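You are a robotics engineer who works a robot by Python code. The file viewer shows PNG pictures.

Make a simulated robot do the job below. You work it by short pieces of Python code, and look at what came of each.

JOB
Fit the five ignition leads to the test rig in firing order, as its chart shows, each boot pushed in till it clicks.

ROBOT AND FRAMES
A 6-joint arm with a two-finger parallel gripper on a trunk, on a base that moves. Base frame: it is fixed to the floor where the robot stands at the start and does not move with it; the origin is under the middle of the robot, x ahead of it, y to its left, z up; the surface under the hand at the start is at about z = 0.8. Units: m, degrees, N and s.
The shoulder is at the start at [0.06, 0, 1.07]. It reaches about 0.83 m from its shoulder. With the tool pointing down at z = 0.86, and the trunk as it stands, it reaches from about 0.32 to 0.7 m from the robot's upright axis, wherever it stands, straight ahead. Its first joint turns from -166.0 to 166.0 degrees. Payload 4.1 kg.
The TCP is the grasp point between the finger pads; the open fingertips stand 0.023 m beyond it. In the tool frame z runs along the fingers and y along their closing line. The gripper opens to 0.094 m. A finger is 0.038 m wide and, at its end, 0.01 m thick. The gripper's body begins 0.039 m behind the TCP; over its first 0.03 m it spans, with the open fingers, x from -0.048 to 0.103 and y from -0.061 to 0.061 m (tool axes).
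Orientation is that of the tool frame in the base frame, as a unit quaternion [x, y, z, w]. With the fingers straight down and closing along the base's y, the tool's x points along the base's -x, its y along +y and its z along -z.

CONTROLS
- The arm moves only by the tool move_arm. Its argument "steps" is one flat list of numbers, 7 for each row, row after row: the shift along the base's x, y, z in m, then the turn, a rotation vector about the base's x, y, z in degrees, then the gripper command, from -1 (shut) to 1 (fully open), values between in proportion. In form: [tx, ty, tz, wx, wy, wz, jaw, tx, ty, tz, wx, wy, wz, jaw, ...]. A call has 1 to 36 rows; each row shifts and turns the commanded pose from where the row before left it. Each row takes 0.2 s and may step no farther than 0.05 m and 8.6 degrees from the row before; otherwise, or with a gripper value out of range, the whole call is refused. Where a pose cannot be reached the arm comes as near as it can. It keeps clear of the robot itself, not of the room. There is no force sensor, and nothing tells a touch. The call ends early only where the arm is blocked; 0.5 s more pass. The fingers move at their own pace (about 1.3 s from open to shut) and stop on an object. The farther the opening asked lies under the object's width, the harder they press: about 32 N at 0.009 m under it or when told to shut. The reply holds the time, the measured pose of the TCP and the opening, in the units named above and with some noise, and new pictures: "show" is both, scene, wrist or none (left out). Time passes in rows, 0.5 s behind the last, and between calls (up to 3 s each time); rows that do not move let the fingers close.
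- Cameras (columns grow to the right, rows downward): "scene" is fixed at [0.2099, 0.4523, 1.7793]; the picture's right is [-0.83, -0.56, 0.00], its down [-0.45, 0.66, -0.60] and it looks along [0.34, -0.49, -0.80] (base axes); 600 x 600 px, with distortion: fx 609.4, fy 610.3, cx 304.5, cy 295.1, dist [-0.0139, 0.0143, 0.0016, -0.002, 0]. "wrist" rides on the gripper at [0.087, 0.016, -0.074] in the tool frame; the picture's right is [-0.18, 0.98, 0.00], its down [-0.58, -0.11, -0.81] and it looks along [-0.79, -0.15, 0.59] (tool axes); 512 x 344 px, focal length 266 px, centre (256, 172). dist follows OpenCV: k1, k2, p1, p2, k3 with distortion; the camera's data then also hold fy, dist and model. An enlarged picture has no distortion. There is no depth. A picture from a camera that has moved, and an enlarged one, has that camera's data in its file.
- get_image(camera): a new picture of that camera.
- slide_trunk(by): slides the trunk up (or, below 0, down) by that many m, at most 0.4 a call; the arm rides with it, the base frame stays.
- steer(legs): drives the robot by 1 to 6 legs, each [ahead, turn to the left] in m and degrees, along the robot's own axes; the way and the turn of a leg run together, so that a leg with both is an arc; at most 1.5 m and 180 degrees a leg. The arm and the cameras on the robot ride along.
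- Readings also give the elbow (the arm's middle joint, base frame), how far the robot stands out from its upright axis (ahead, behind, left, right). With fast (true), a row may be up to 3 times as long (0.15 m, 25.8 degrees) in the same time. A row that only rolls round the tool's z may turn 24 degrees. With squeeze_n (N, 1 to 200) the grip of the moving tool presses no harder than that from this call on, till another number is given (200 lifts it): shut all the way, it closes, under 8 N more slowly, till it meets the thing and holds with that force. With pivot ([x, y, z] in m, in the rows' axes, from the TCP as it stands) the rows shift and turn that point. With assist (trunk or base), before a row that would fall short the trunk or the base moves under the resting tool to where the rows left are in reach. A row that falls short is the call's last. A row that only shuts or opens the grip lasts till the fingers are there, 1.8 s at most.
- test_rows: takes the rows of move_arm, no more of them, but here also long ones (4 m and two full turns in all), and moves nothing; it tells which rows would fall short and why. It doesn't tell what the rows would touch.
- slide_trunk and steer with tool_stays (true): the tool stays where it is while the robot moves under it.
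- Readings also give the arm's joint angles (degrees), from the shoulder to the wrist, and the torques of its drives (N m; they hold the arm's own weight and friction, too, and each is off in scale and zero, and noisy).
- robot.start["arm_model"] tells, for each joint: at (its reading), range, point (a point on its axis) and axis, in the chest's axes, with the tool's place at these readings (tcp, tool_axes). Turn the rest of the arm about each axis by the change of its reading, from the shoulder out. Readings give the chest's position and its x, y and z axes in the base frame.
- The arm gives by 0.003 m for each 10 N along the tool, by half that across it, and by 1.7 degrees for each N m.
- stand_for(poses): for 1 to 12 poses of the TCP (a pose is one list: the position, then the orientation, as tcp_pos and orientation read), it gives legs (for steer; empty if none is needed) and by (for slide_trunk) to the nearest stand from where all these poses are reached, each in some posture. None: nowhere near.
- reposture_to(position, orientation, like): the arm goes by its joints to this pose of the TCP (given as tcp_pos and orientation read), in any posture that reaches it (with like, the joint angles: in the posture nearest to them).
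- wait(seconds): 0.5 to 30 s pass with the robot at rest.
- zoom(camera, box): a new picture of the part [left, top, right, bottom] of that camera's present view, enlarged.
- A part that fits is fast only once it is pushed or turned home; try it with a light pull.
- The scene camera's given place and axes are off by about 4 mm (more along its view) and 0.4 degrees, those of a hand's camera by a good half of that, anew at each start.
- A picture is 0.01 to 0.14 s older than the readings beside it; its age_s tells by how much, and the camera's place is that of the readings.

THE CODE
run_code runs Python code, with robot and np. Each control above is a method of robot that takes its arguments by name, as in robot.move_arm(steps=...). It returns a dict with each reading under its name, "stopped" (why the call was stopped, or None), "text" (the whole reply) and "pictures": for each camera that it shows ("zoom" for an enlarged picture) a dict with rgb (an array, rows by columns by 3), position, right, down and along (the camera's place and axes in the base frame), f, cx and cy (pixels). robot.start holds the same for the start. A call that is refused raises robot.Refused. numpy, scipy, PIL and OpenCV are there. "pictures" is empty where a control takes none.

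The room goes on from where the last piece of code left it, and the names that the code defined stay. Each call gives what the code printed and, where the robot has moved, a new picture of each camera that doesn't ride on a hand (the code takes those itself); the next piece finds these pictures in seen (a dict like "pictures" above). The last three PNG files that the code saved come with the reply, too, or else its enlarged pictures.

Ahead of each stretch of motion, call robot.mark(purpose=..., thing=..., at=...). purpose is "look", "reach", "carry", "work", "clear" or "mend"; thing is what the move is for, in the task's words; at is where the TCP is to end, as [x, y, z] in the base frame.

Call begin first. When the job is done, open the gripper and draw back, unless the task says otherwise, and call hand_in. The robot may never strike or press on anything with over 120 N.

Request:
begin()

```text
The code runs in /workdir/runs/start0.
time_s: 0.0
tcp_pos: [0.3772, -0.2059, 1.1438]
orientation: [0.0, 1.0, 0.0, 0.001]
grip_width: 0.0942
joint angles: [32.9, 1.6, 0.0, 104.8, 0.0, 73.6, -32.9]
joint torques: [0.34, -11.75, 0.87, -7.52, -0.08, -0.03, 0.07]
elbow: [0.0965, -0.0247, 1.3774]
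trunk travel left (down, up): [-0.5, 0.09]
robot x, y, heading: [0.0011, 0.0015, -0.0]
stands out: [0.429, 0.255, 0.274, 0.268]
chest position: [0.0014, 0.0002, 1.0698]
chest axes: [[1.0, 0.0, 0.0], [0.0, 1.0, 0.0], [0.0, 0.0, 1.0]]
at 0 s; pictures: scene
```

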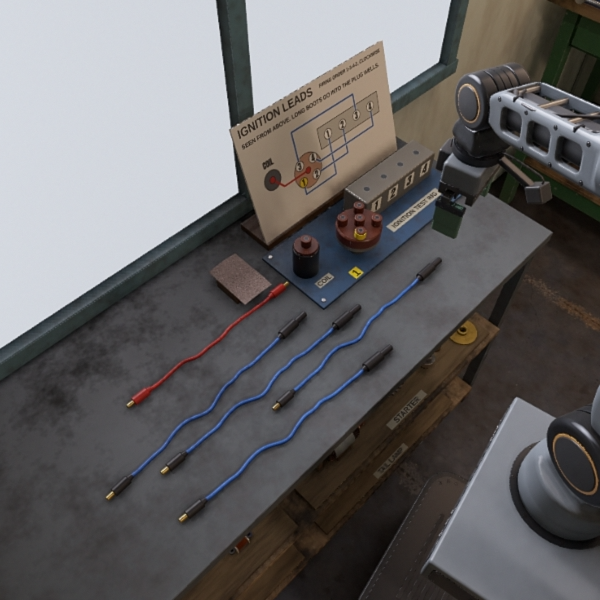

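```python
import json
from PIL import Image
print(robot.start.keys())
print(robot.start["arm_model"])
def save(p,name,s=1):
    im=Image.fromarray(p['rgb'])
    if s!=1: im=im.resize((im.width*s,im.height*s),Image.LANCZOS)
    im.save(name)
z=robot.zoom(camera='scene',box=[220,30,420,230]); 
print(z['text']); print({k:v for k,v in z['pictures']['zoom'].items() if k!='rgb'}, z['pictures']['zoom']['rgb'].shape)
save(z['pictures']['zoom'],'a.png')
z=robot.zoom(camera='scene',box=[270,130,450,310]); save(z['pictures']['zoom'],'b.png')
z=robot.get_image(camera='wrist'); save(z['pictures']['wrist'],'c.png',2)
print({k:v for k,v in z['pictures']['wrist'].items() if k!='rgb'})
```

```text
dict_keys(['stopped', 'text', 'time_s', 'tcp_pos', 'orientation', 'grip_width', 'joint angles', 'joint torques', 'elbow', 'trunk travel left (down, up)', 'robot x, y, heading', 'stands out', 'chest position', 'chest axes', 'pictures', 'arm_model'])
{'at': [32.89, 1.6, 0.0, 104.75, 0.0, 73.65, -32.9], 'range': [[-164.0, 164.0], [-84.0, 118.0], [0.0, 0.0], [2.0, 147.0], [-164.0, 164.0], [-115.0, 115.0], [-172.0, 172.0]], 'point': [[0.06, 0.0, -0.1608], [0.06, 0.0, 0.0001], [0.0622, -0.0014, 0.0937], [0.0978, -0.0244, 0.3111], [0.1932, -0.0861, 0.3155], [0.3777, -0.2055, 0.251], [0.3777, -0.2055, 0.181]], 'axis': [[0.0, 0.0, -1.0], [0.5431, 0.8397, 0.0], [0.0, 0.0, 0.0], [0.5431, 0.8397, 0.0], [0.8057, -0.5211, -0.2816], [0.5431, 0.8397, 0.0], [0.0, 0.0, -1.0]], 'slides': [False, False, False, False, False, False, False], 'tcp': [0.3777, -0.2055, 0.074], 'tool_axes': [[-1.0, -0.0001, 0.0], [-0.0001, 1.0, 0.0], [0.0, 0.0, -1.0]]}
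2.98 times; it has an f, cx and cy of its own
{'position': array([0.2099, 0.4523, 1.7793]), 'right': array([-0.8265, -0.563 ,  0.    ]), 'down': array([-0.4518,  0.6633, -0.5966]), 'along': array([ 0.3359, -0.4931, -0.8025]), 'f': 1818.4, 'cx': 252.5, 'cy': 793.9, 'age_s': 0.021} (600, 600, 3)
{'position': array([ 0.2906, -0.1902,  1.2162]), 'right': array([1.832e-01, 9.830e-01, 9.000e-04]), 'down': array([ 0.5807, -0.109 ,  0.8067]), 'along': array([ 0.7933, -0.1472, -0.5909]), 'f': 266.3, 'cx': 256.0, 'cy': 172.0, 'age_s': 0.021}
at 0 s; pictures: a.png, b.png, c.png
```

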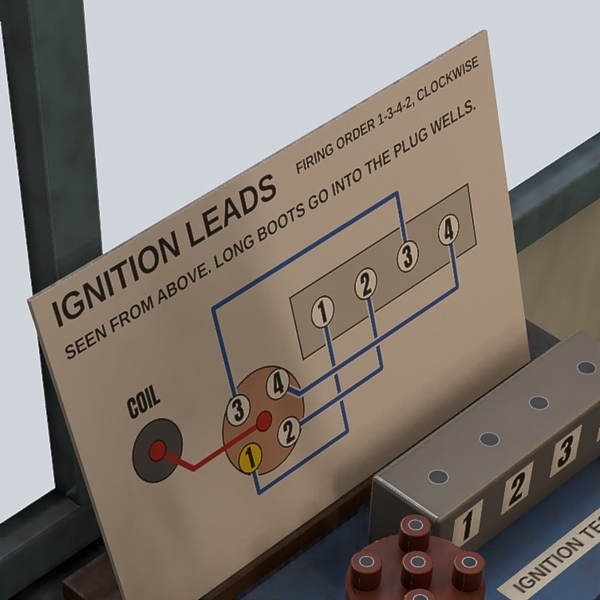

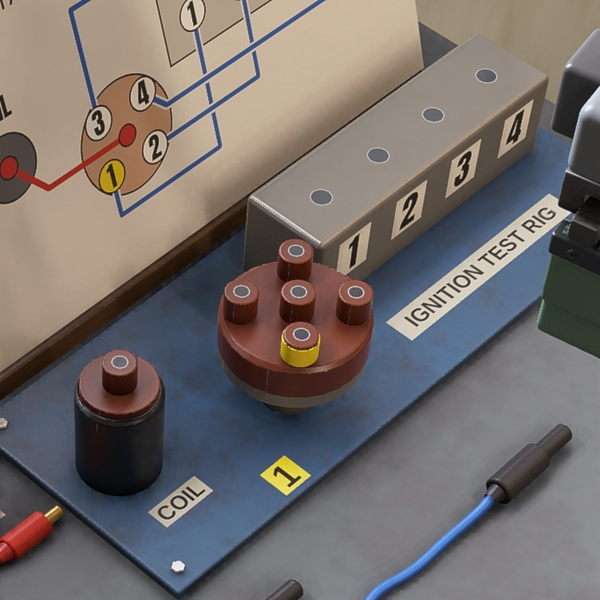

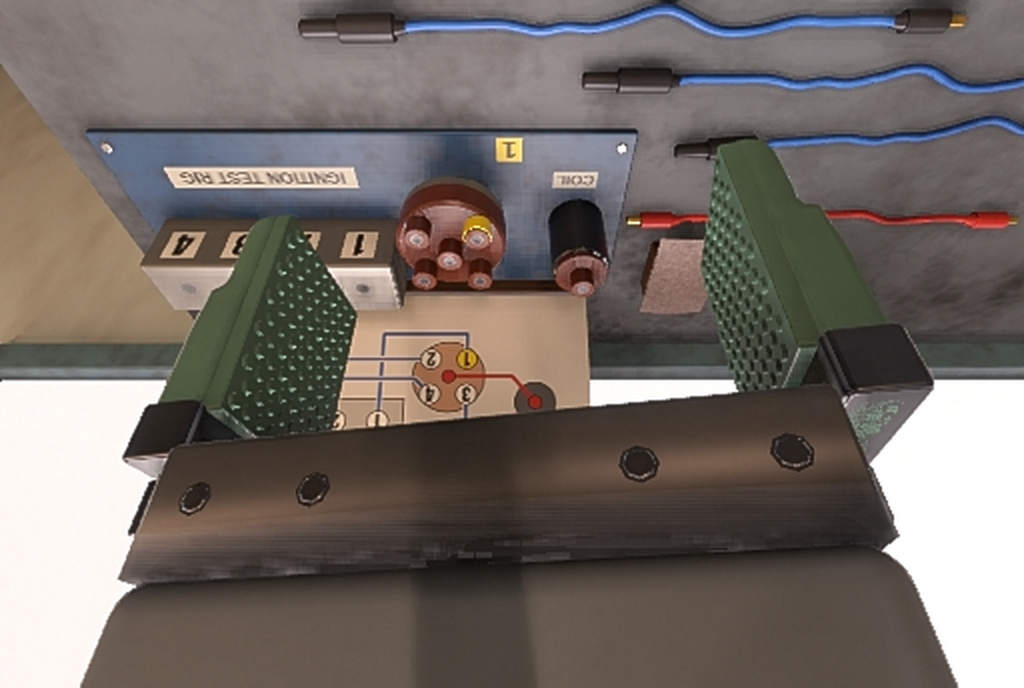

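```python
Z={}
def zm(name,box,cam='scene'):
    z=robot.zoom(camera=cam,box=box)['pictures']['zoom']; Z[name]=z; save(z,name+'.png'); return z
zm('l1',[265,245,455,435]);zm('l2',[85,365,255,535]); zm('l3',[265,270,365,370])
```

```text
at 0 s; pictures: l1.png, l2.png, l3.png
```

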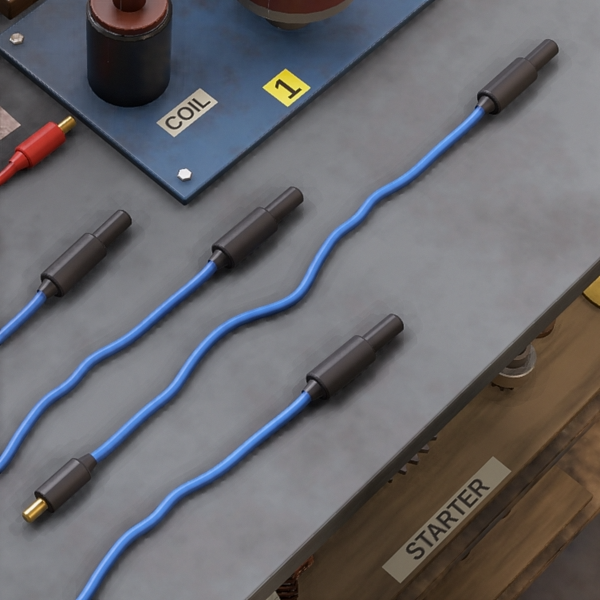

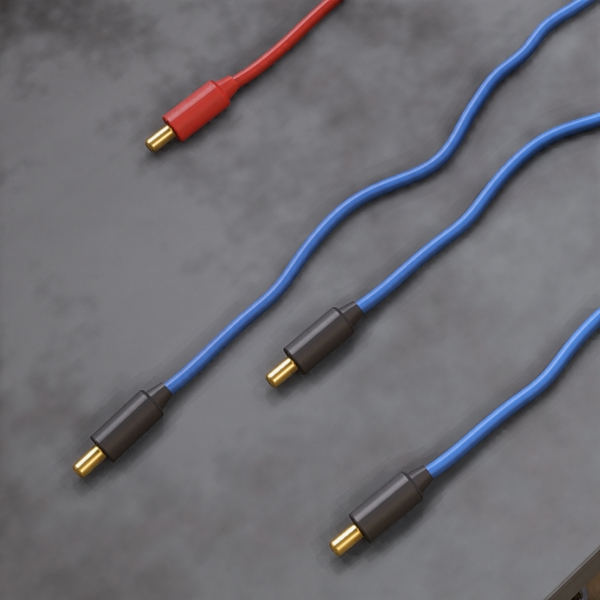

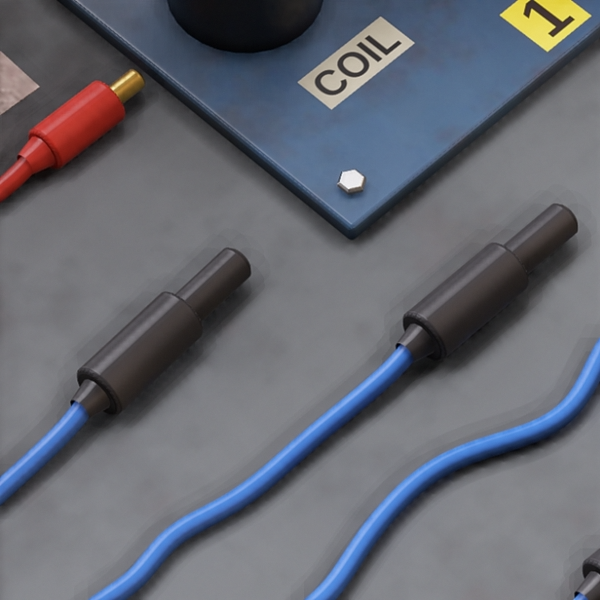

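```python
zm('t1',[290,190,390,290]);zm('t2',[340,135,440,235]); zm('t3',[95,435,195,535])
```

```text
at 0 s; pictures: t1.png, t2.png, t3.png
```

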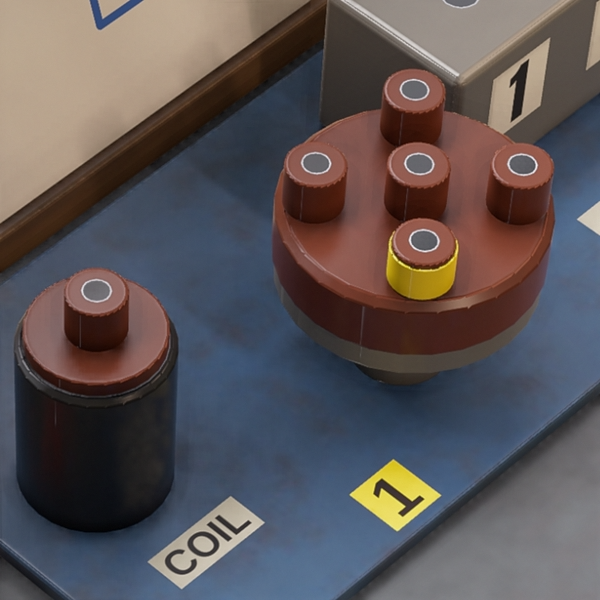

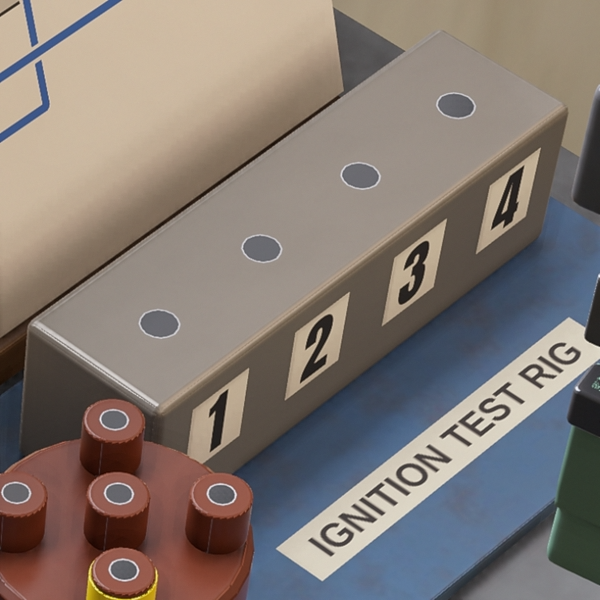

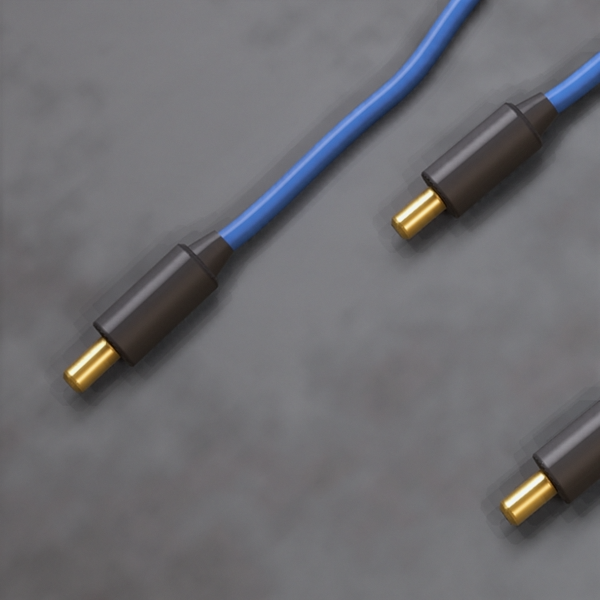

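```python
zm('w1',[190,70,320,160],'wrist');zm('w2',[50,60,210,170],'wrist'); zm('w3',[280,0,512,140],'wrist')
for k in ['w1','w2','w3']: print(Z[k]['rgb'].shape,Z[k]['f'],Z[k]['cx'],Z[k]['cy'])
```

```text
(344, 512, 3) 1018.0 259.8 389.9
(344, 512, 3) 832.9 650.0 350.3
(344, 512, 3) 587.8 -53.0 379.6
at 0 s; pictures: w1.png, w2.png, w3.png
```

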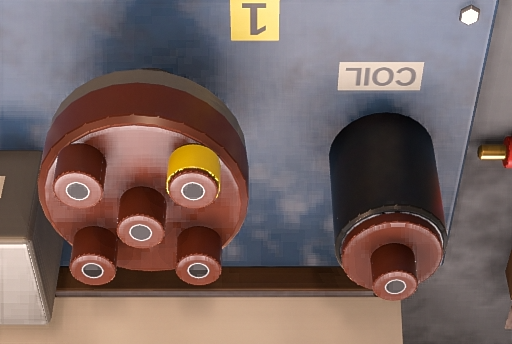

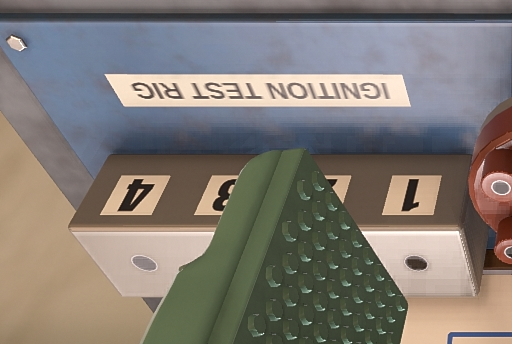

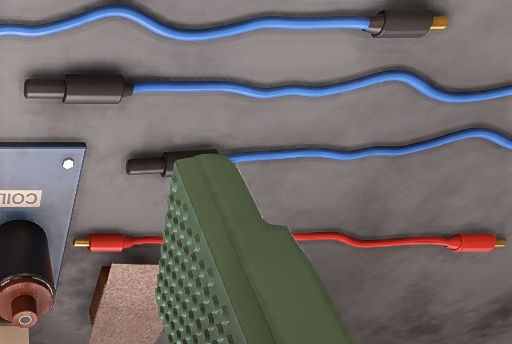

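```python
def ray(p,u,v):
    d=np.array(p['along'])+(u-p['cx'])/p['f']*np.array(p['right'])+(v-p['cy'])/p['f']*np.array(p['down'])
    return np.array(p['position']),d/np.linalg.norm(d)
def tri(*rs):
    A=np.zeros((3,3));b=np.zeros(3)
    for o,d in rs:
        M=np.eye(3)-np.outer(d,d);A+=M;b+=M@o
    x=np.linalg.solve(A,b)
    return x,[np.linalg.norm(np.cross(x-o,d)) for o,d in rs]
def onz(p,u,v,z):
    o,d=ray(p,u,v);return o+d*(z-o[2])/d[2]
def proj(p,X):
    d=np.array(X)-p['position']; a=d@p['along']
    return np.array([p['cx']+p['f']*(d@p['right'])/a,p['cy']+p['f']*(d@p['down'])/a])
np.set_printoptions(precision=4,suppress=True,linewidth=160)
obs={'T1':[('t1',423.5,240),('w1',193.3,191)],
'T2':[('t1',522,164),('w1',77.3,190.5)],
'T3':[('t1',316,162),('w1',198.5,270)],
'T4':[('t1',414.5,89.5),('w1',92.5,270)],
'TC':[('t1',418.5,163),('w1',140.5,232.5)],
'CO':[('t1',96.5,290.5),('w1',395.5,286.5)],
'W1':[('t2',159,324),('w2',416,263)],
'W4':[('t2',455,105),('w2',144.5,263)],
'bolt':[('l3',351,181),('w1',470,14)],
'redtip':[('l3',136,79),('w1',479,152)],
'redtip2':[('l2',150,146),('w3',507,243)],
'pinA':[('l1',28,517),('w3',448,23)],
'longB':[('l3',565,218),('w3',25,89)],
'longC':[('l3',238,263),('w3',127,167)],
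}
for k,o in obs.items():
    print(k,*tri(*[ray(Z[n],u,v) for n,u,v in o]))
```

```text
T1 [ 0.5702 -0.2709  0.9074] [np.float64(0.0035565104647712824), np.float64(0.0035565104647713934)]
T2 [ 0.5609 -0.3174  0.9079] [np.float64(0.0036502594422005057), np.float64(0.0036502594422005786)]
T3 [ 0.6173 -0.2803  0.907 ] [np.float64(0.004051439354600187), np.float64(0.004051439354600099)]
T4 [ 0.608  -0.3268  0.9073] [np.float64(0.003933950461528322), np.float64(0.003933950461528384)]
TC [ 0.5894 -0.299   0.9073] [np.float64(0.003762255884394431), np.float64(0.0037622558843946703)]
CO [ 0.6458 -0.1944  0.9058] [np.float64(0.0038318759276389754), np.float64(0.003831875927639029)]
W1 [ 0.6309 -0.3975  0.8829] [np.float64(0.004037818097887159), np.float64(0.0040378180978870686)]
W4 [ 0.601  -0.5588  0.8823] [np.float64(0.00461070827206852), np.float64(0.004610708272068758)]
bolt [ 0.5718 -0.148   0.8165] [np.float64(0.0033481908819695473), np.float64(0.0033481908819695417)]
redtip [ 0.6558 -0.1448  0.8127] [np.float64(0.003435982348902738), np.float64(0.0034359823489026864)]
redtip2 [0.7281 0.2327 0.8134] [np.float64(0.00450414884421587), np.float64(0.004504148844215846)]
pinA [0.5168 0.0925 0.8131] [np.float64(0.0029026092434756763), np.float64(0.002902609243475527)]
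longB [ 0.5076 -0.1758  0.816 ] [np.float64(0.00228533685064931), np.float64(0.0022853368506493142)]
longC [ 0.5857 -0.1026  0.8133] [np.float64(0.002771695475347054), np.float64(0.002771695475346984)]
at 0 s; pictures: none, as the robot has not moved
```

```python
zm('g1',[410,140,520,250]);zm('g2',[420,50,600,230]); zm('g3',[330,50,490,220],'wrist')
```

```text
at 0 s; pictures: g1.png, g2.png, g3.png
```

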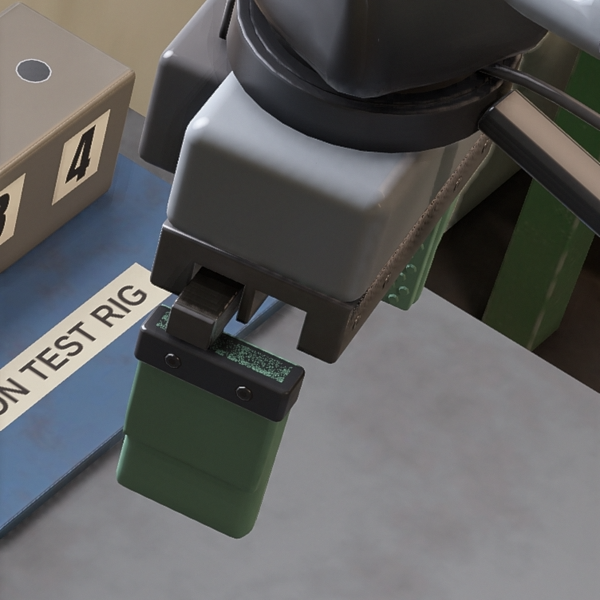

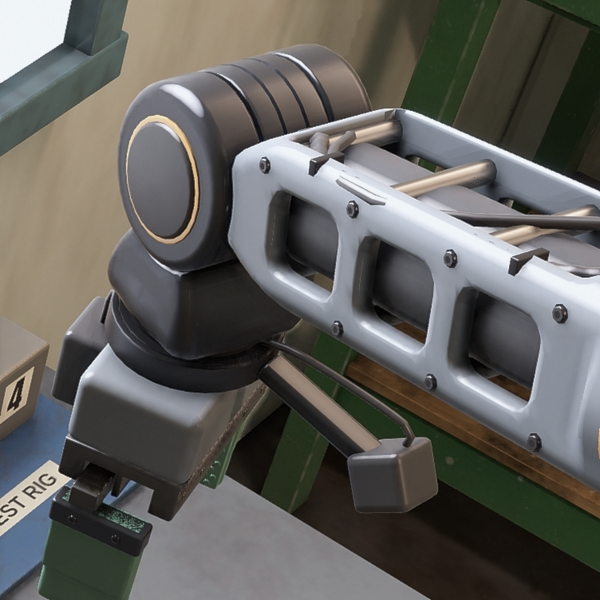

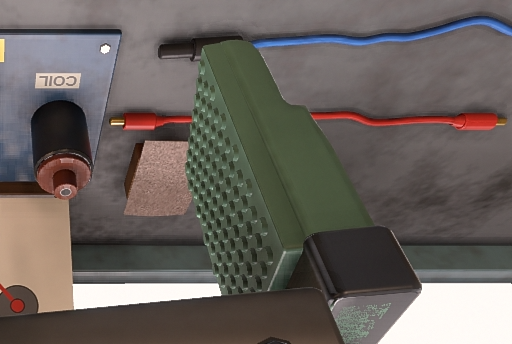

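```python
import cv2
from scipy.spatial.transform import Rotation as Rot
def ortho(p,z,x0,x1,y0,y1,res=0.001):
    xs=np.arange(x1,x0,-res); ys=np.arange(y1,y0,-res)
    X,Y=np.meshgrid(xs,ys,indexing='ij')
    d=np.stack([X,Y,np.full_like(X,z)],-1)-p['position']
    a=d@p['along']
    u=p['cx']+p['f']*(d@p['right'])/a; v=p['cy']+p['f']*(d@p['down'])/a
    return cv2.remap(p['rgb'],u.astype(np.float32),v.astype(np.float32),cv2.INTER_CUBIC)
def grid(im,x0,x1,y0,y1,res,step=0.1):
    im=im.copy()
    for x in np.arange(np.ceil(x0/step)*step,x1,step):
        r=int((x1-x)/res); cv2.line(im,(0,r),(im.shape[1],r),(255,255,0),1); cv2.putText(im,'%.2f'%x,(2,r-2),0,0.4,(255,255,0))
    for y in np.arange(np.ceil(y0/step)*step,y1,step):
        c=int((y1-y)/res); cv2.line(im,(c,0),(c,im.shape[0]),(255,255,0),1); cv2.putText(im,'%.2f'%y,(c+2,12),0,0.4,(255,255,0))
    return im
full=robot.zoom(camera='scene',box=[60,150,560,560])['pictures']['zoom']; print(full['rgb'].shape,full['f'])
o=ortho(full,0.812,0.25,0.95,-0.8,0.55,0.001)
Image.fromarray(grid(o,0.25,0.95,-0.8,0.55,0.001)).save('o.png')
# boot ends
ends={'A_long':[('l1',552,46),('l1',484,106)],'A_short':[('l1',28,517),('l1',92,460)],
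'B_long':[('l3',565,218),('l3',404,352)],'B_short':[('t3',400,231),('t3',548,103)],
'C_long':[('l3',238,263),('l3',79,409)],'C_short':[('t3',73,383),('t3',226,243)],
'D_long':[('l1',396,322),('l1',307,396)],'D_short':[('l2',336,549),('l2',428,473)],
'R_r':[('l3',136,79),('l3',23,166)],'R_l':[('l2',150,146),('l2',236,82)]}
for k,(a,b) in ends.items():
    A=onz(Z[a[0]],a[1],a[2],0.812);B=onz(Z[b[0]],b[1],b[2],0.812)
    d=A-B;print(k,A,B,np.linalg.norm(d),np.degrees(np.arctan2(d[1],d[0])))
```

```text
(600, 600, 3) 728.9
A_long [ 0.4347 -0.3762  0.812 ] [ 0.448  -0.3065  0.812 ] 0.0709072835949193 -100.8153195643438
A_short [0.5201 0.0911 0.812 ] [0.511  0.0425 0.812 ] 0.04947472734980418 79.37316305503148
B_long [ 0.5111 -0.1797  0.812 ] [ 0.5262 -0.1063  0.812 ] 0.07494005670141886 -101.61316923479994
B_short [0.6034 0.2862 0.812 ] [0.5942 0.2361 0.812 ] 0.050997608279140766 79.55601340104567
C_long [ 0.589  -0.1051  0.812 ] [ 0.5988 -0.031   0.812 ] 0.07474501725501433 -97.54051294983373
C_short [0.6469 0.3656 0.812 ] [0.64   0.3152 0.812 ] 0.050842953327662706 82.22300019163447
D_long [ 0.4147 -0.1331  0.812 ] [ 0.4323 -0.0607  0.812 ] 0.07448536153484228 -103.73734486220043
D_short [0.5289 0.3261 0.812 ] [0.5168 0.2775 0.812 ] 0.049987810953591706 76.10375395118017
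R_r [ 0.6594 -0.1479  0.812 ] [ 0.6693 -0.0974  0.812 ] 0.05141428388900114 -101.04446434976664
R_l [0.7337 0.2304 0.812 ] [0.7229 0.1802 0.812 ] 0.05129236536536431 77.82866487460434
at 0 s; pictures: o.png
```

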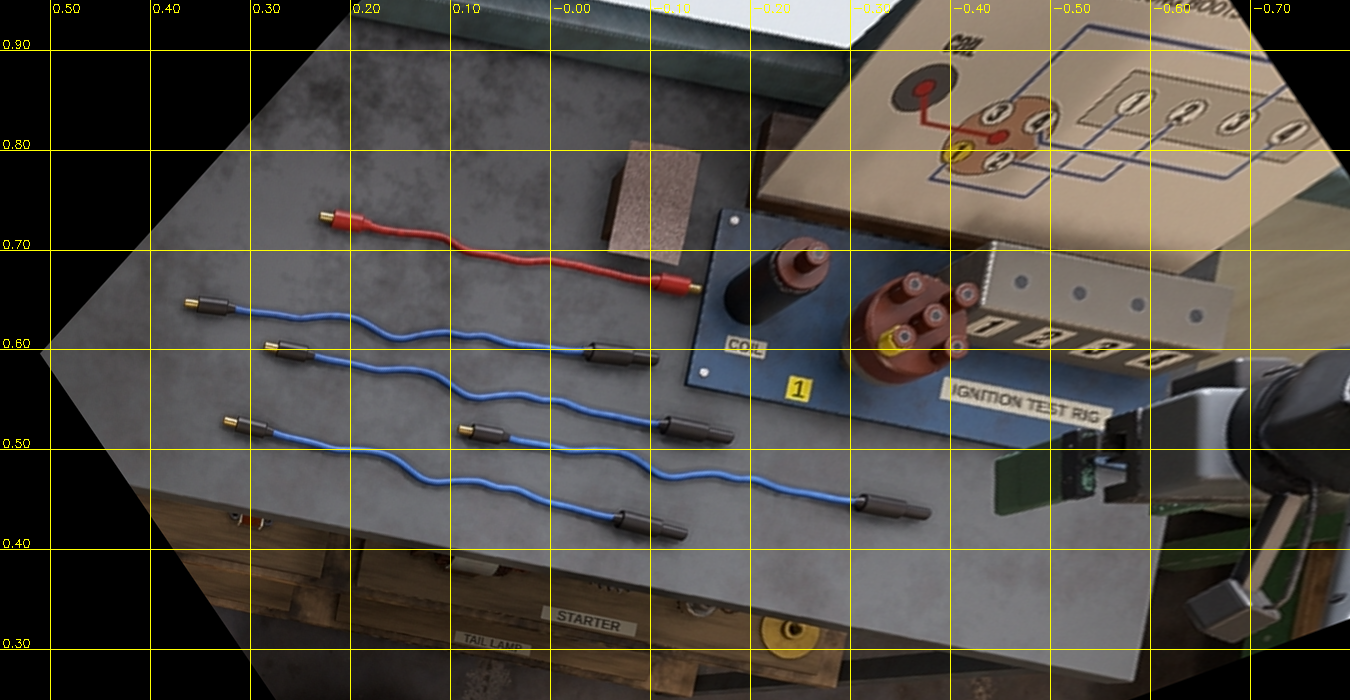

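```python
AM=robot.start['arm_model']
q0=np.array(AM['at']);JP=np.array(AM['point']);JA=np.array(AM['axis']);JR=np.array(AM['range'])
R0=np.array(AM['tool_axes']).T; P0=np.array(AM['tcp'])
CH=np.array(robot.start['chest position'])
def fk(q,ch=None,full=False):
    ch=CH if ch is None else ch
    R=np.eye(3);t=np.zeros(3);pts=[];axs=[]
    for i in range(7):
        pts.append(R@JP[i]+t+ch);axs.append(R@JA[i])
        if i==2: continue
        Ri=Rot.from_rotvec(JA[i]/np.linalg.norm(JA[i])*np.radians(q[i]-q0[i])).as_matrix()
        t=R@(JP[i]-Ri@JP[i])+t;R=R@Ri
    if full: return R@P0+t+ch,R@R0,np.array(pts),np.array(axs)
    return R@P0+t+ch,R@R0
IDX=[0,1,3,4,5,6]
def ik(p,R,q,ch=None,n=60):
    q=np.array(q,float)
    for _ in range(n):
        pp,RR,pts,axs=fk(q,ch,True)
        e=np.r_[p-pp,0.3*Rot.from_matrix(R@RR.T).as_rotvec()]
        if np.linalg.norm(e)<1e-5:break
        J=np.array([np.r_[np.cross(axs[i],pp-pts[i]),0.3*axs[i]] for i in IDX]).T
        dq=J.T@np.linalg.solve(J@J.T+1e-5*np.eye(6),e)
        m=np.abs(dq).max()
        if m>0.3:dq*=0.3/m
        q[IDX]+=np.degrees(dq)
    return q,np.linalg.norm(e)
rs=[robot.get_image(camera='wrist') for _ in range(6)]
for r in rs: print(r.get('tcp_pos'),r.get('orientation'),r['pictures']['wrist']['position'],r['pictures']['wrist']['along'])
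print(rs[0]['text'], rs[0].keys())
TP=np.array(robot.start['tcp_pos']);TR=Rot.from_quat(robot.start['orientation']).as_matrix()
def box_edges(lo,hi):
    c=[np.array([x,y,z]) for x in (lo[0],hi[0]) for y in (lo[1],hi[1]) for z in (lo[2],hi[2])]
    return [(c[i],c[j]) for i in range(8) for j in range(i) if bin(i^j).count('1')==1]
def overlay(p,boxes,TP,TR,s=1):
    im=cv2.resize(p['rgb'],None,fx=s,fy=s,interpolation=cv2.INTER_CUBIC)
    for lo,hi in boxes:
        for a,b in box_edges(lo,hi):
            A=(proj(p,TP+TR@a)+.5)*s-.5;B=(proj(p,TP+TR@b)+.5)*s-.5
            cv2.line(im,tuple((A*16).astype(int)),tuple((B*16).astype(int)),(255,255,0),1,cv2.LINE_AA,4)
    return im
bx=[((-.019,.047,.003),(.019,.057,.023)),((-.019,-.057,.003),(.019,-.047,.023))]
Image.fromarray(overlay(Z['g1'],bx+[((-.028,-.055,-.055),(.028,.055,-.039))],TP,TR,2)).save('a.png')
Image.fromarray(overlay(rs[0]['pictures']['wrist'],bx,TP,TR,3)).save('b.png')
```

```text
None None [ 0.2906 -0.1902  1.2162] [ 0.7933 -0.1472 -0.5909]
None None [ 0.2906 -0.1902  1.2162] [ 0.7933 -0.1472 -0.5909]
None None [ 0.2906 -0.1902  1.2162] [ 0.7933 -0.1472 -0.5909]
None None [ 0.2906 -0.1902  1.2162] [ 0.7933 -0.1472 -0.5909]
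None None [ 0.2906 -0.1902  1.2162] [ 0.7933 -0.1472 -0.5909]
None None [ 0.2906 -0.1902  1.2162] [ 0.7933 -0.1472 -0.5909]
taken dict_keys(['stopped', 'text', 'taken', 'pictures'])
at 0 s; pictures: a.png, b.png
```

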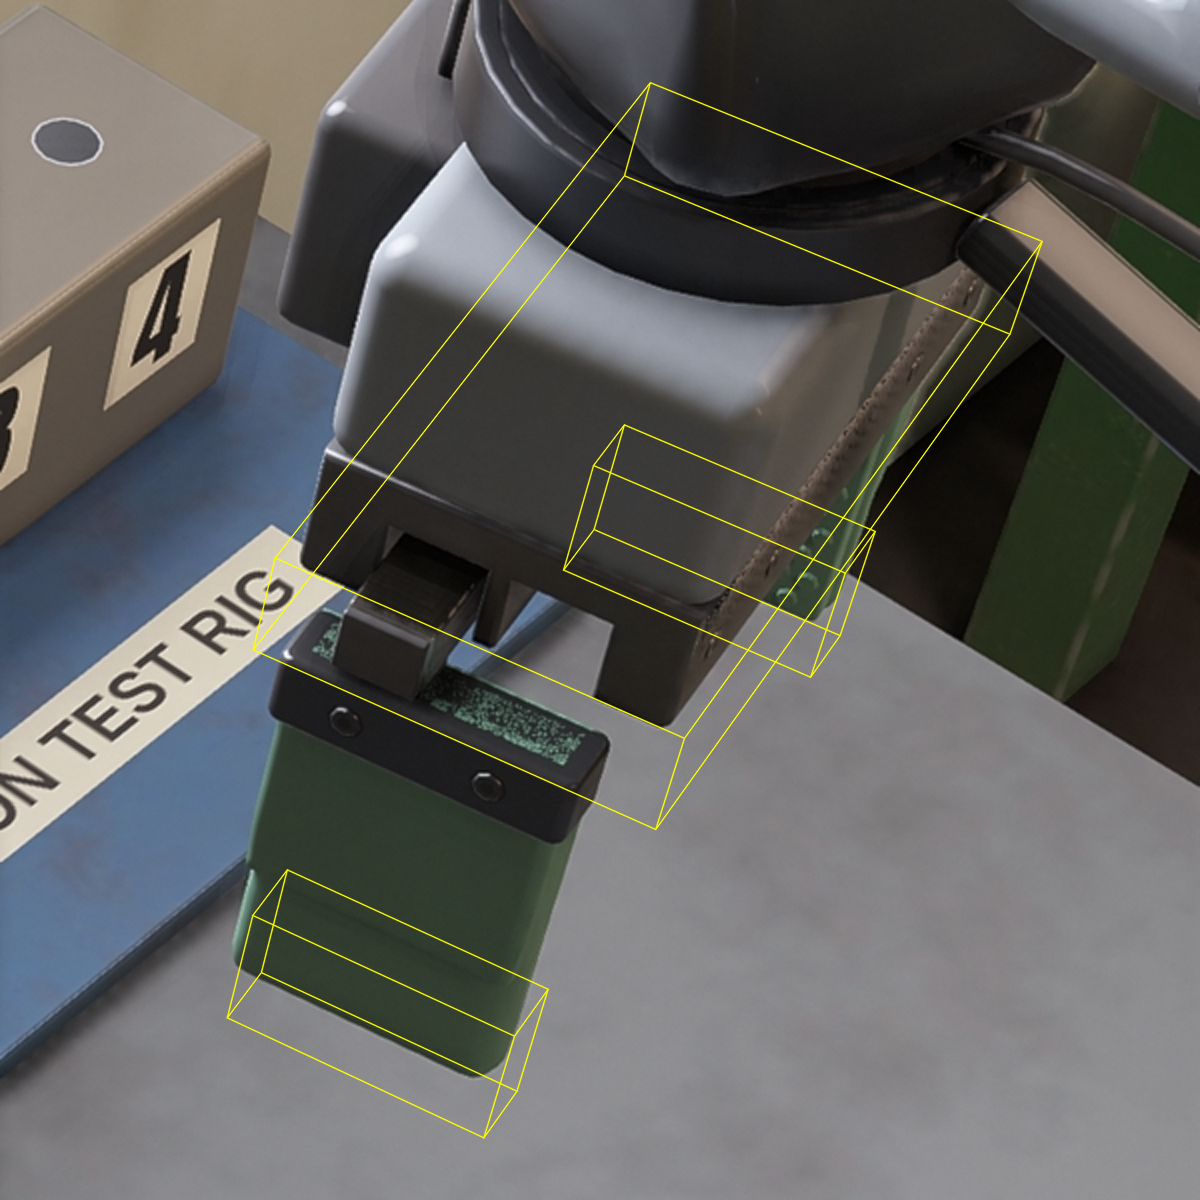

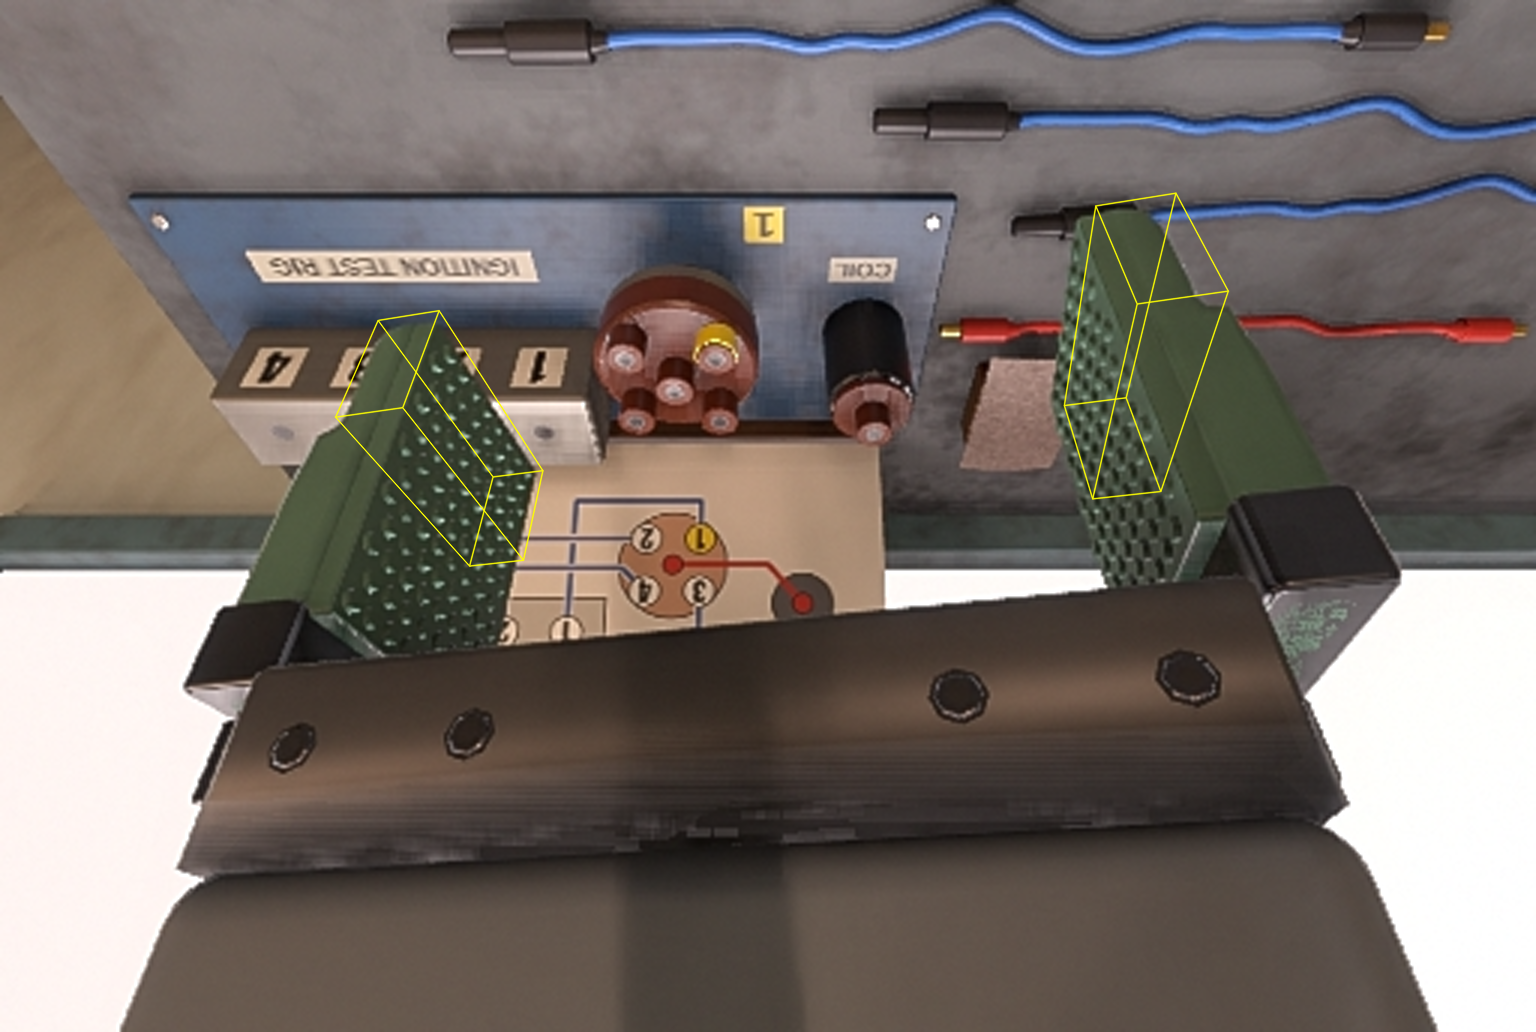

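```python
EZ=np.array([0,0,1.])
def dirv(a): return np.array([np.cos(np.radians(a)),np.sin(np.radians(a)),0])
def Rgen(byaw,pitch):
    # boot-tip azimuth byaw when flat; pitch = tool tilt: +a for pick, a-90 for insertion
    b=dirv(byaw);a=np.radians(pitch)
    z=-EZ*np.cos(a)+b*np.sin(a); x=-b*np.cos(a)-EZ*np.sin(a)
    return np.array([x,np.cross(z,x),z]).T
def Rins(psi,a): return Rgen(psi-180,a-90)
P={'T1':[0.5702,-0.2709,0.9074],'T2':[0.5609,-0.3174,0.9079],'T3':[0.6173,-0.2803,0.907],'T4':[0.608,-0.3268,0.9073],'TC':[0.5894,-0.299,0.9073],'CO':[0.6458,-0.1944,0.9058],'W1':[0.6309,-0.3975,0.8829],'W4':[0.601,-0.5588,0.8823]}
P={k:np.array(v) for k,v in P.items()}
P['W2']=P['W1']*2/3+P['W4']/3;P['W3']=P['W1']/3+P['W4']*2/3
def track(poses,q):
    out=[]
    for p,R in poses:
        q,e=ik(p,R,q); out.append((q.copy(),e))
    return out
def test(pick,byaw,tgt,psi,a=6):
    p0=np.array(pick); R=Rgen(byaw,a)
    seq=[(TP+(p0-TP)*s,Rgen(0+byaw*s,a*s)) for s in np.linspace(0,1,20)]
    qp=track(seq,q0)[-1][0]
    p1=P[tgt]+EZ*0.025-dirv(psi)*0.015
    y1=psi-180 if byaw<0 else psi+180
    seq=[(p0+(p1-p0)*s+EZ*0.08*np.sin(np.pi*s),Rgen(byaw+(y1-byaw)*s,a-90*min(1,s*1.2))) for s in np.linspace(0,1,40)]
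    o=track(seq,qp); Q=np.array([x[0] for x in o])
    print(tgt,psi,'pick',qp.round(0),'end',Q[-1].round(0),'min|j6|',np.abs(Q[:,5]).min().round(),'maxstep',np.abs(np.diff(Q,axis=0)).max().round(),'err',round(max(x[1] for x in o),4))
for t,ps in [('W4',-10),('W4',-20),('W4',-30),('W3',-10),('W3',-20),('W2',-10),('W1',0),('W1',10),('TC',-10)]: test([0.44,-0.335,0.832],-100,t,ps)
for t,ps in [('T4',-40),('T4',-45),('T4',-55),('T3',-45),('T2',-45),('T1',-45),('CO',-40),('CO',-55)]: test([0.48,-0.3,0.832],90,t,ps)
```

```text
W4 -10 pick [40. 49.  0. 93. -9. 36. 67.] end [ 56.  89.   0.  26. 106.  48.  61.] min|j6| 36.0 maxstep 4.0 err 0.0
W4 -20 pick [40. 49.  0. 93. -9. 36. 67.] end [ 54.  80.   0.  45. 125.  42.  43.] min|j6| 36.0 maxstep 5.0 err 0.0
W4 -30 pick [40. 49.  0. 93. -9. 36. 67.] end [ 51.  76.   0.  53. 145.  38.  27.] min|j6| 36.0 maxstep 6.0 err 0.0
W3 -10 pick [40. 49.  0. 93. -9. 36. 67.] end [ 53.  76.   0.  54. 120.  51.  42.] min|j6| 36.0 maxstep 5.0 err 0.0
W3 -20 pick [40. 49.  0. 93. -9. 36. 67.] end [ 50.  72.   0.  62. 137.  46.  30.] min|j6| 36.0 maxstep 5.0 err 0.0
W2 -10 pick [40. 49.  0. 93. -9. 36. 67.] end [ 48.  69.   0.  68. 129.  53.  32.] min|j6| 36.0 maxstep 5.0 err 0.0
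W1 0 pick [40. 49.  0. 93. -9. 36. 67.] end [ 46.  67.   0.  72. 122.  58.  34.] min|j6| 36.0 maxstep 4.0 err 0.0
W1 10 pick [40. 49.  0. 93. -9. 36. 67.] end [ 48.  72.   0.  62. 109.  63.  43.] min|j6| 36.0 maxstep 4.0 err 0.0
TC -10 pick [40. 49.  0. 93. -9. 36. 67.] end [ 38.  50.   0. 106. 148.  63.  12.] min|j6| 36.0 maxstep 5.0 err 0.0
T4 -40 pick [  37.   53.    0.   84.    7.   47. -132.] end [  27.   51.    0.  102. -165.   58.   -7.] min|j6| 29.0 maxstep 7.0 err 0.0
T4 -45 pick [  37.   53.    0.   84.    7.   47. -132.] end [  25.   52.    0.  101. -157.   59.  -11.] min|j6| 31.0 maxstep 7.0 err 0.0
T4 -55 pick [  37.   53.    0.   84.    7.   47. -132.] end [  21.   53.    0.   97. -141.   60.  -18.] min|j6| 34.0 maxstep 6.0 err 0.0
T3 -45 pick [  37.   53.    0.   84.    7.   47. -132.] end [  19.   51.    0.  103. -150.   61.  -13.] min|j6| 32.0 maxstep 6.0 err 0.0
T2 -45 pick [  37.   53.    0.   84.    7.   47. -132.] end [  27.   48.    0.  112. -160.   64.   -7.] min|j6| 30.0 maxstep 7.0 err 0.0
T1 -45 pick [  37.   53.    0.   84.    7.   47. -132.] end [  20.   47.    0.  114. -153.   67.   -9.] min|j6| 31.0 maxstep 6.0 err 0.0
CO -40 pick [  37.   53.    0.   84.    7.   47. -132.] end [   9.   51.    0.  103. -145.   62.  -14.] min|j6| 33.0 maxstep 6.0 err 0.0
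CO -55 pick [  37.   53.    0.   84.    7.   47. -132.] end [   5.   54.    0.   95. -123.   66.  -25.] min|j6| 37.0 maxstep 5.0 err 0.0
at 0 s; pictures: none, as the robot has not moved
```

```python
from scipy.interpolate import CubicSpline, PchipInterpolator
from scipy.spatial.transform import Slerp
class S: pass
S.p=TP.copy();S.R=TR.copy();S.jaw=1.0;S.q=q0.copy();S.last=robot.start;S.log=[]
def jawv(w): return float(np.clip(w/0.094*2-1,-1,1))
def meas(r=None):
    r=S.last if r is None else r
    return np.array(r['tcp_pos']),Rot.from_quat(r['orientation']).as_matrix()
def rows_from(fn,vmax=0.035,wmax=7.5,nmin=3,jaw=None,jspan=(0,1),ease=0.3):
    # fn(s)->(p,R), s in 0..1 ; resample with soft start and stop
    ss=np.linspace(0,1,241);ps=[fn(s) for s in ss]
    d=[max(np.linalg.norm(b[0]-a[0])/vmax,np.degrees(Rot.from_matrix(b[1]@a[1].T).magnitude())/wmax,1e-9) for a,b in zip(ps[:-1],ps[1:])]
    L=np.r_[0,np.cumsum(d)];T=L[-1]
    ramp=min(3.0,max(1.0,T*ease/(1-ease)));n=max(nmin,int(np.ceil(T+ramp)))
    tt=np.linspace(0,n,n*20+1);v=np.minimum(1,np.minimum(tt,n-tt)/min(ramp,n/2));c=np.r_[0,np.cumsum((v[1:]+v[:-1])/2)];c=c/c[-1]*T
    sk=np.interp(c[::20],L,ss)
    rows=[];pp,RR=S.p,S.R;poses=[]
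    jaw=S.jaw if jaw is None else jaw
    for k,s in enumerate(sk[1:]):
        p,R=fn(s);f=np.clip(((k+1)/n-jspan[0])/max(1e-6,jspan[1]-jspan[0]),0,1)
        rows.append(list(p-pp)+list(np.degrees(Rot.from_matrix(R@RR.T).as_rotvec()))+[S.jaw+(jaw-S.jaw)*f]);pp,RR=p,R;poses.append((p,R))
    return np.array(rows),poses
def check(rows,poses):
    o=track(poses,np.array(S.last['joint angles'],float));Q=np.array([x[0] for x in o])
    marg=np.minimum(Q-JR[:,0],JR[:,1]-Q)[:,IDX].min(0)
    print('rows',len(rows),'end q',Q[-1].round(0),'margins',marg.round(0),'maxstep',np.abs(np.diff(np.vstack([S.last['joint angles'],Q]),axis=0)).max().round(),'ikerr',round(max(x[1] for x in o),4))
    return Q
def run(rows,**kw):
    rows=np.array(rows,float)
    for i in range(0,len(rows),36):
        ch=rows[i:i+36]
        r=robot.move_arm(steps=[float(x) for x in ch.ravel()],**kw);S.last=r
        for w in ch:
            S.p=S.p+w[:3];S.R=Rot.from_rotvec(np.radians(w[3:6])).as_matrix()@S.R;S.jaw=w[6]
        if r['stopped']: print('STOPPED',r['stopped'],r['text']);break
    p,R=meas();S.log.append((S.p.copy(),S.R.copy(),r))
    print('t',r['time_s'],'tcp',p,'err mm',((p-S.p)*1000).round(1),'rot',np.degrees(Rot.from_matrix(R@S.R.T).as_rotvec()).round(2),'w',r['grip_width'],'q',r['joint angles'],'chest',r['chest position'])
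    return r
def line(p1,R1=None):
    p0,R0_=S.p.copy(),S.R.copy();R1=R0_ if R1 is None else R1
    rv=Rot.from_matrix(R1@R0_.T).as_rotvec()
    return lambda s:(p0+(np.array(p1)-p0)*s,Rot.from_rotvec(rv*s).as_matrix()@R0_)
A=6.0
gA=np.array([0.4405,-0.3335,0.832])
pre=gA+EZ*0.125
p0=S.p.copy()
def fn(s):
    e=1-(1-s)**1.6
    return np.r_[p0[:2]+(pre-p0)[:2]*e,p0[2]+(pre-p0)[2]*s],Rgen(-100.8*s,A*s)
rows,poses=rows_from(fn,jaw=jawv(0.045));check(rows,poses)
print(robot.test_rows(steps=[float(x) for x in rows.ravel()])['text'])
robot.mark(purpose='reach',thing='long boot of the first blue ignition lead',at=[float(x) for x in gA])
r=run(rows)
def shot(name,cam='wrist',s=2):
    p=robot.get_image(camera=cam)['pictures'][cam];Z[name]=p;save(p,name+'.png',s);return p
shot('v1')
```

```text
rows 17 end q [40. 34.  0. 93. -7. 50. 66.] margins [124.  84.  42. 157.  42. 106.] maxstep 8.0 ikerr 0.0
every row is in reach
t 3.8 tcp [ 0.4414 -0.3335  0.9575] err mm [0.9 0.  0.5] rot [ 0.14  0.07 -0.09] w 0.0453 q [39.4, 34.5, 0.0, 92.3, -6.7, 50.7, 65.5] chest [0.0014, 0.0003, 1.0698]
at 4 s; pictures: scene, v1.png
```

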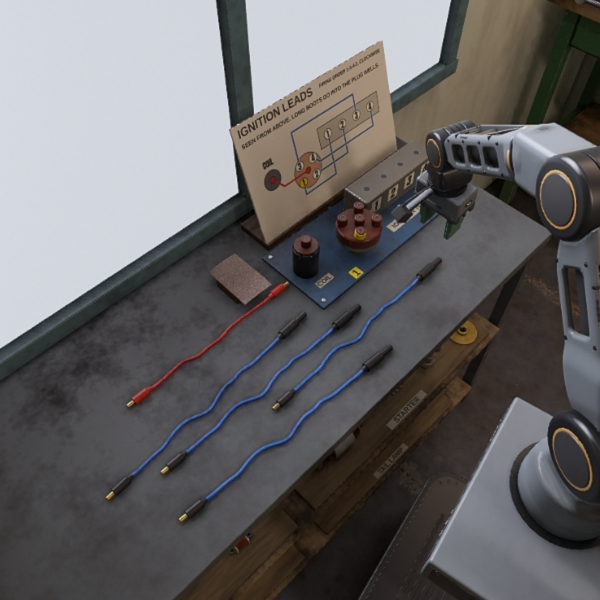

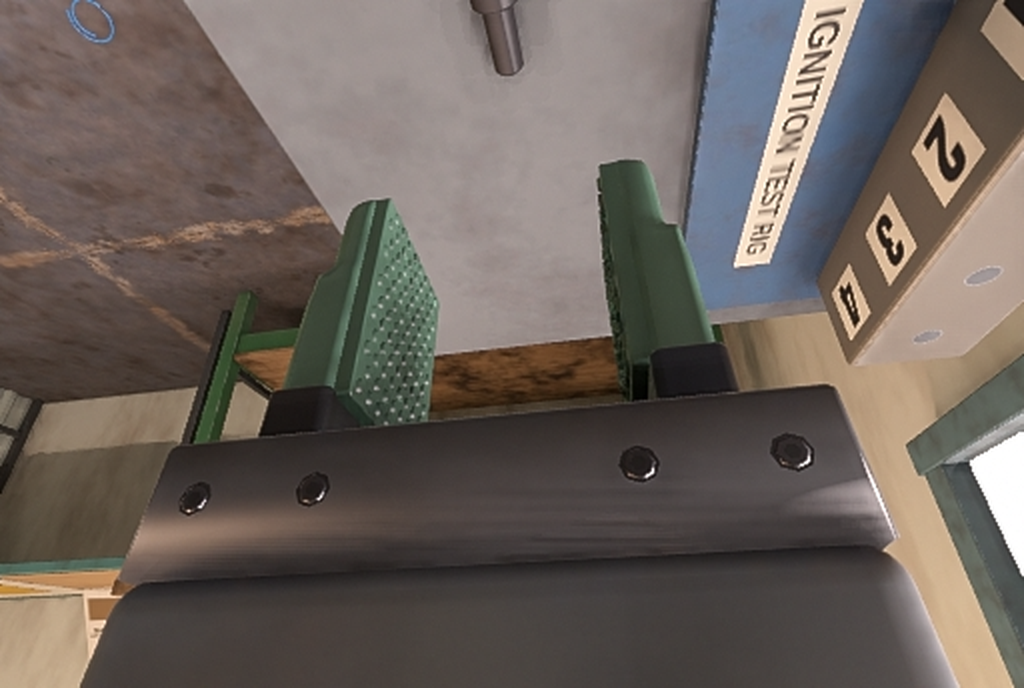

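```python
zm('v1a',[345,0,512,190],'wrist');zm('v1b',[200,0,300,60],'wrist');zm('s_lab',[365,150,465,250])
save(Z['v1a'],'v1a.png',3);save(Z['v1b'],'v1b.png',2);save(Z['s_lab'],'s_lab.png',2)
```

```text
at 4 s; pictures: v1a.png, v1b.png, s_lab.png
```

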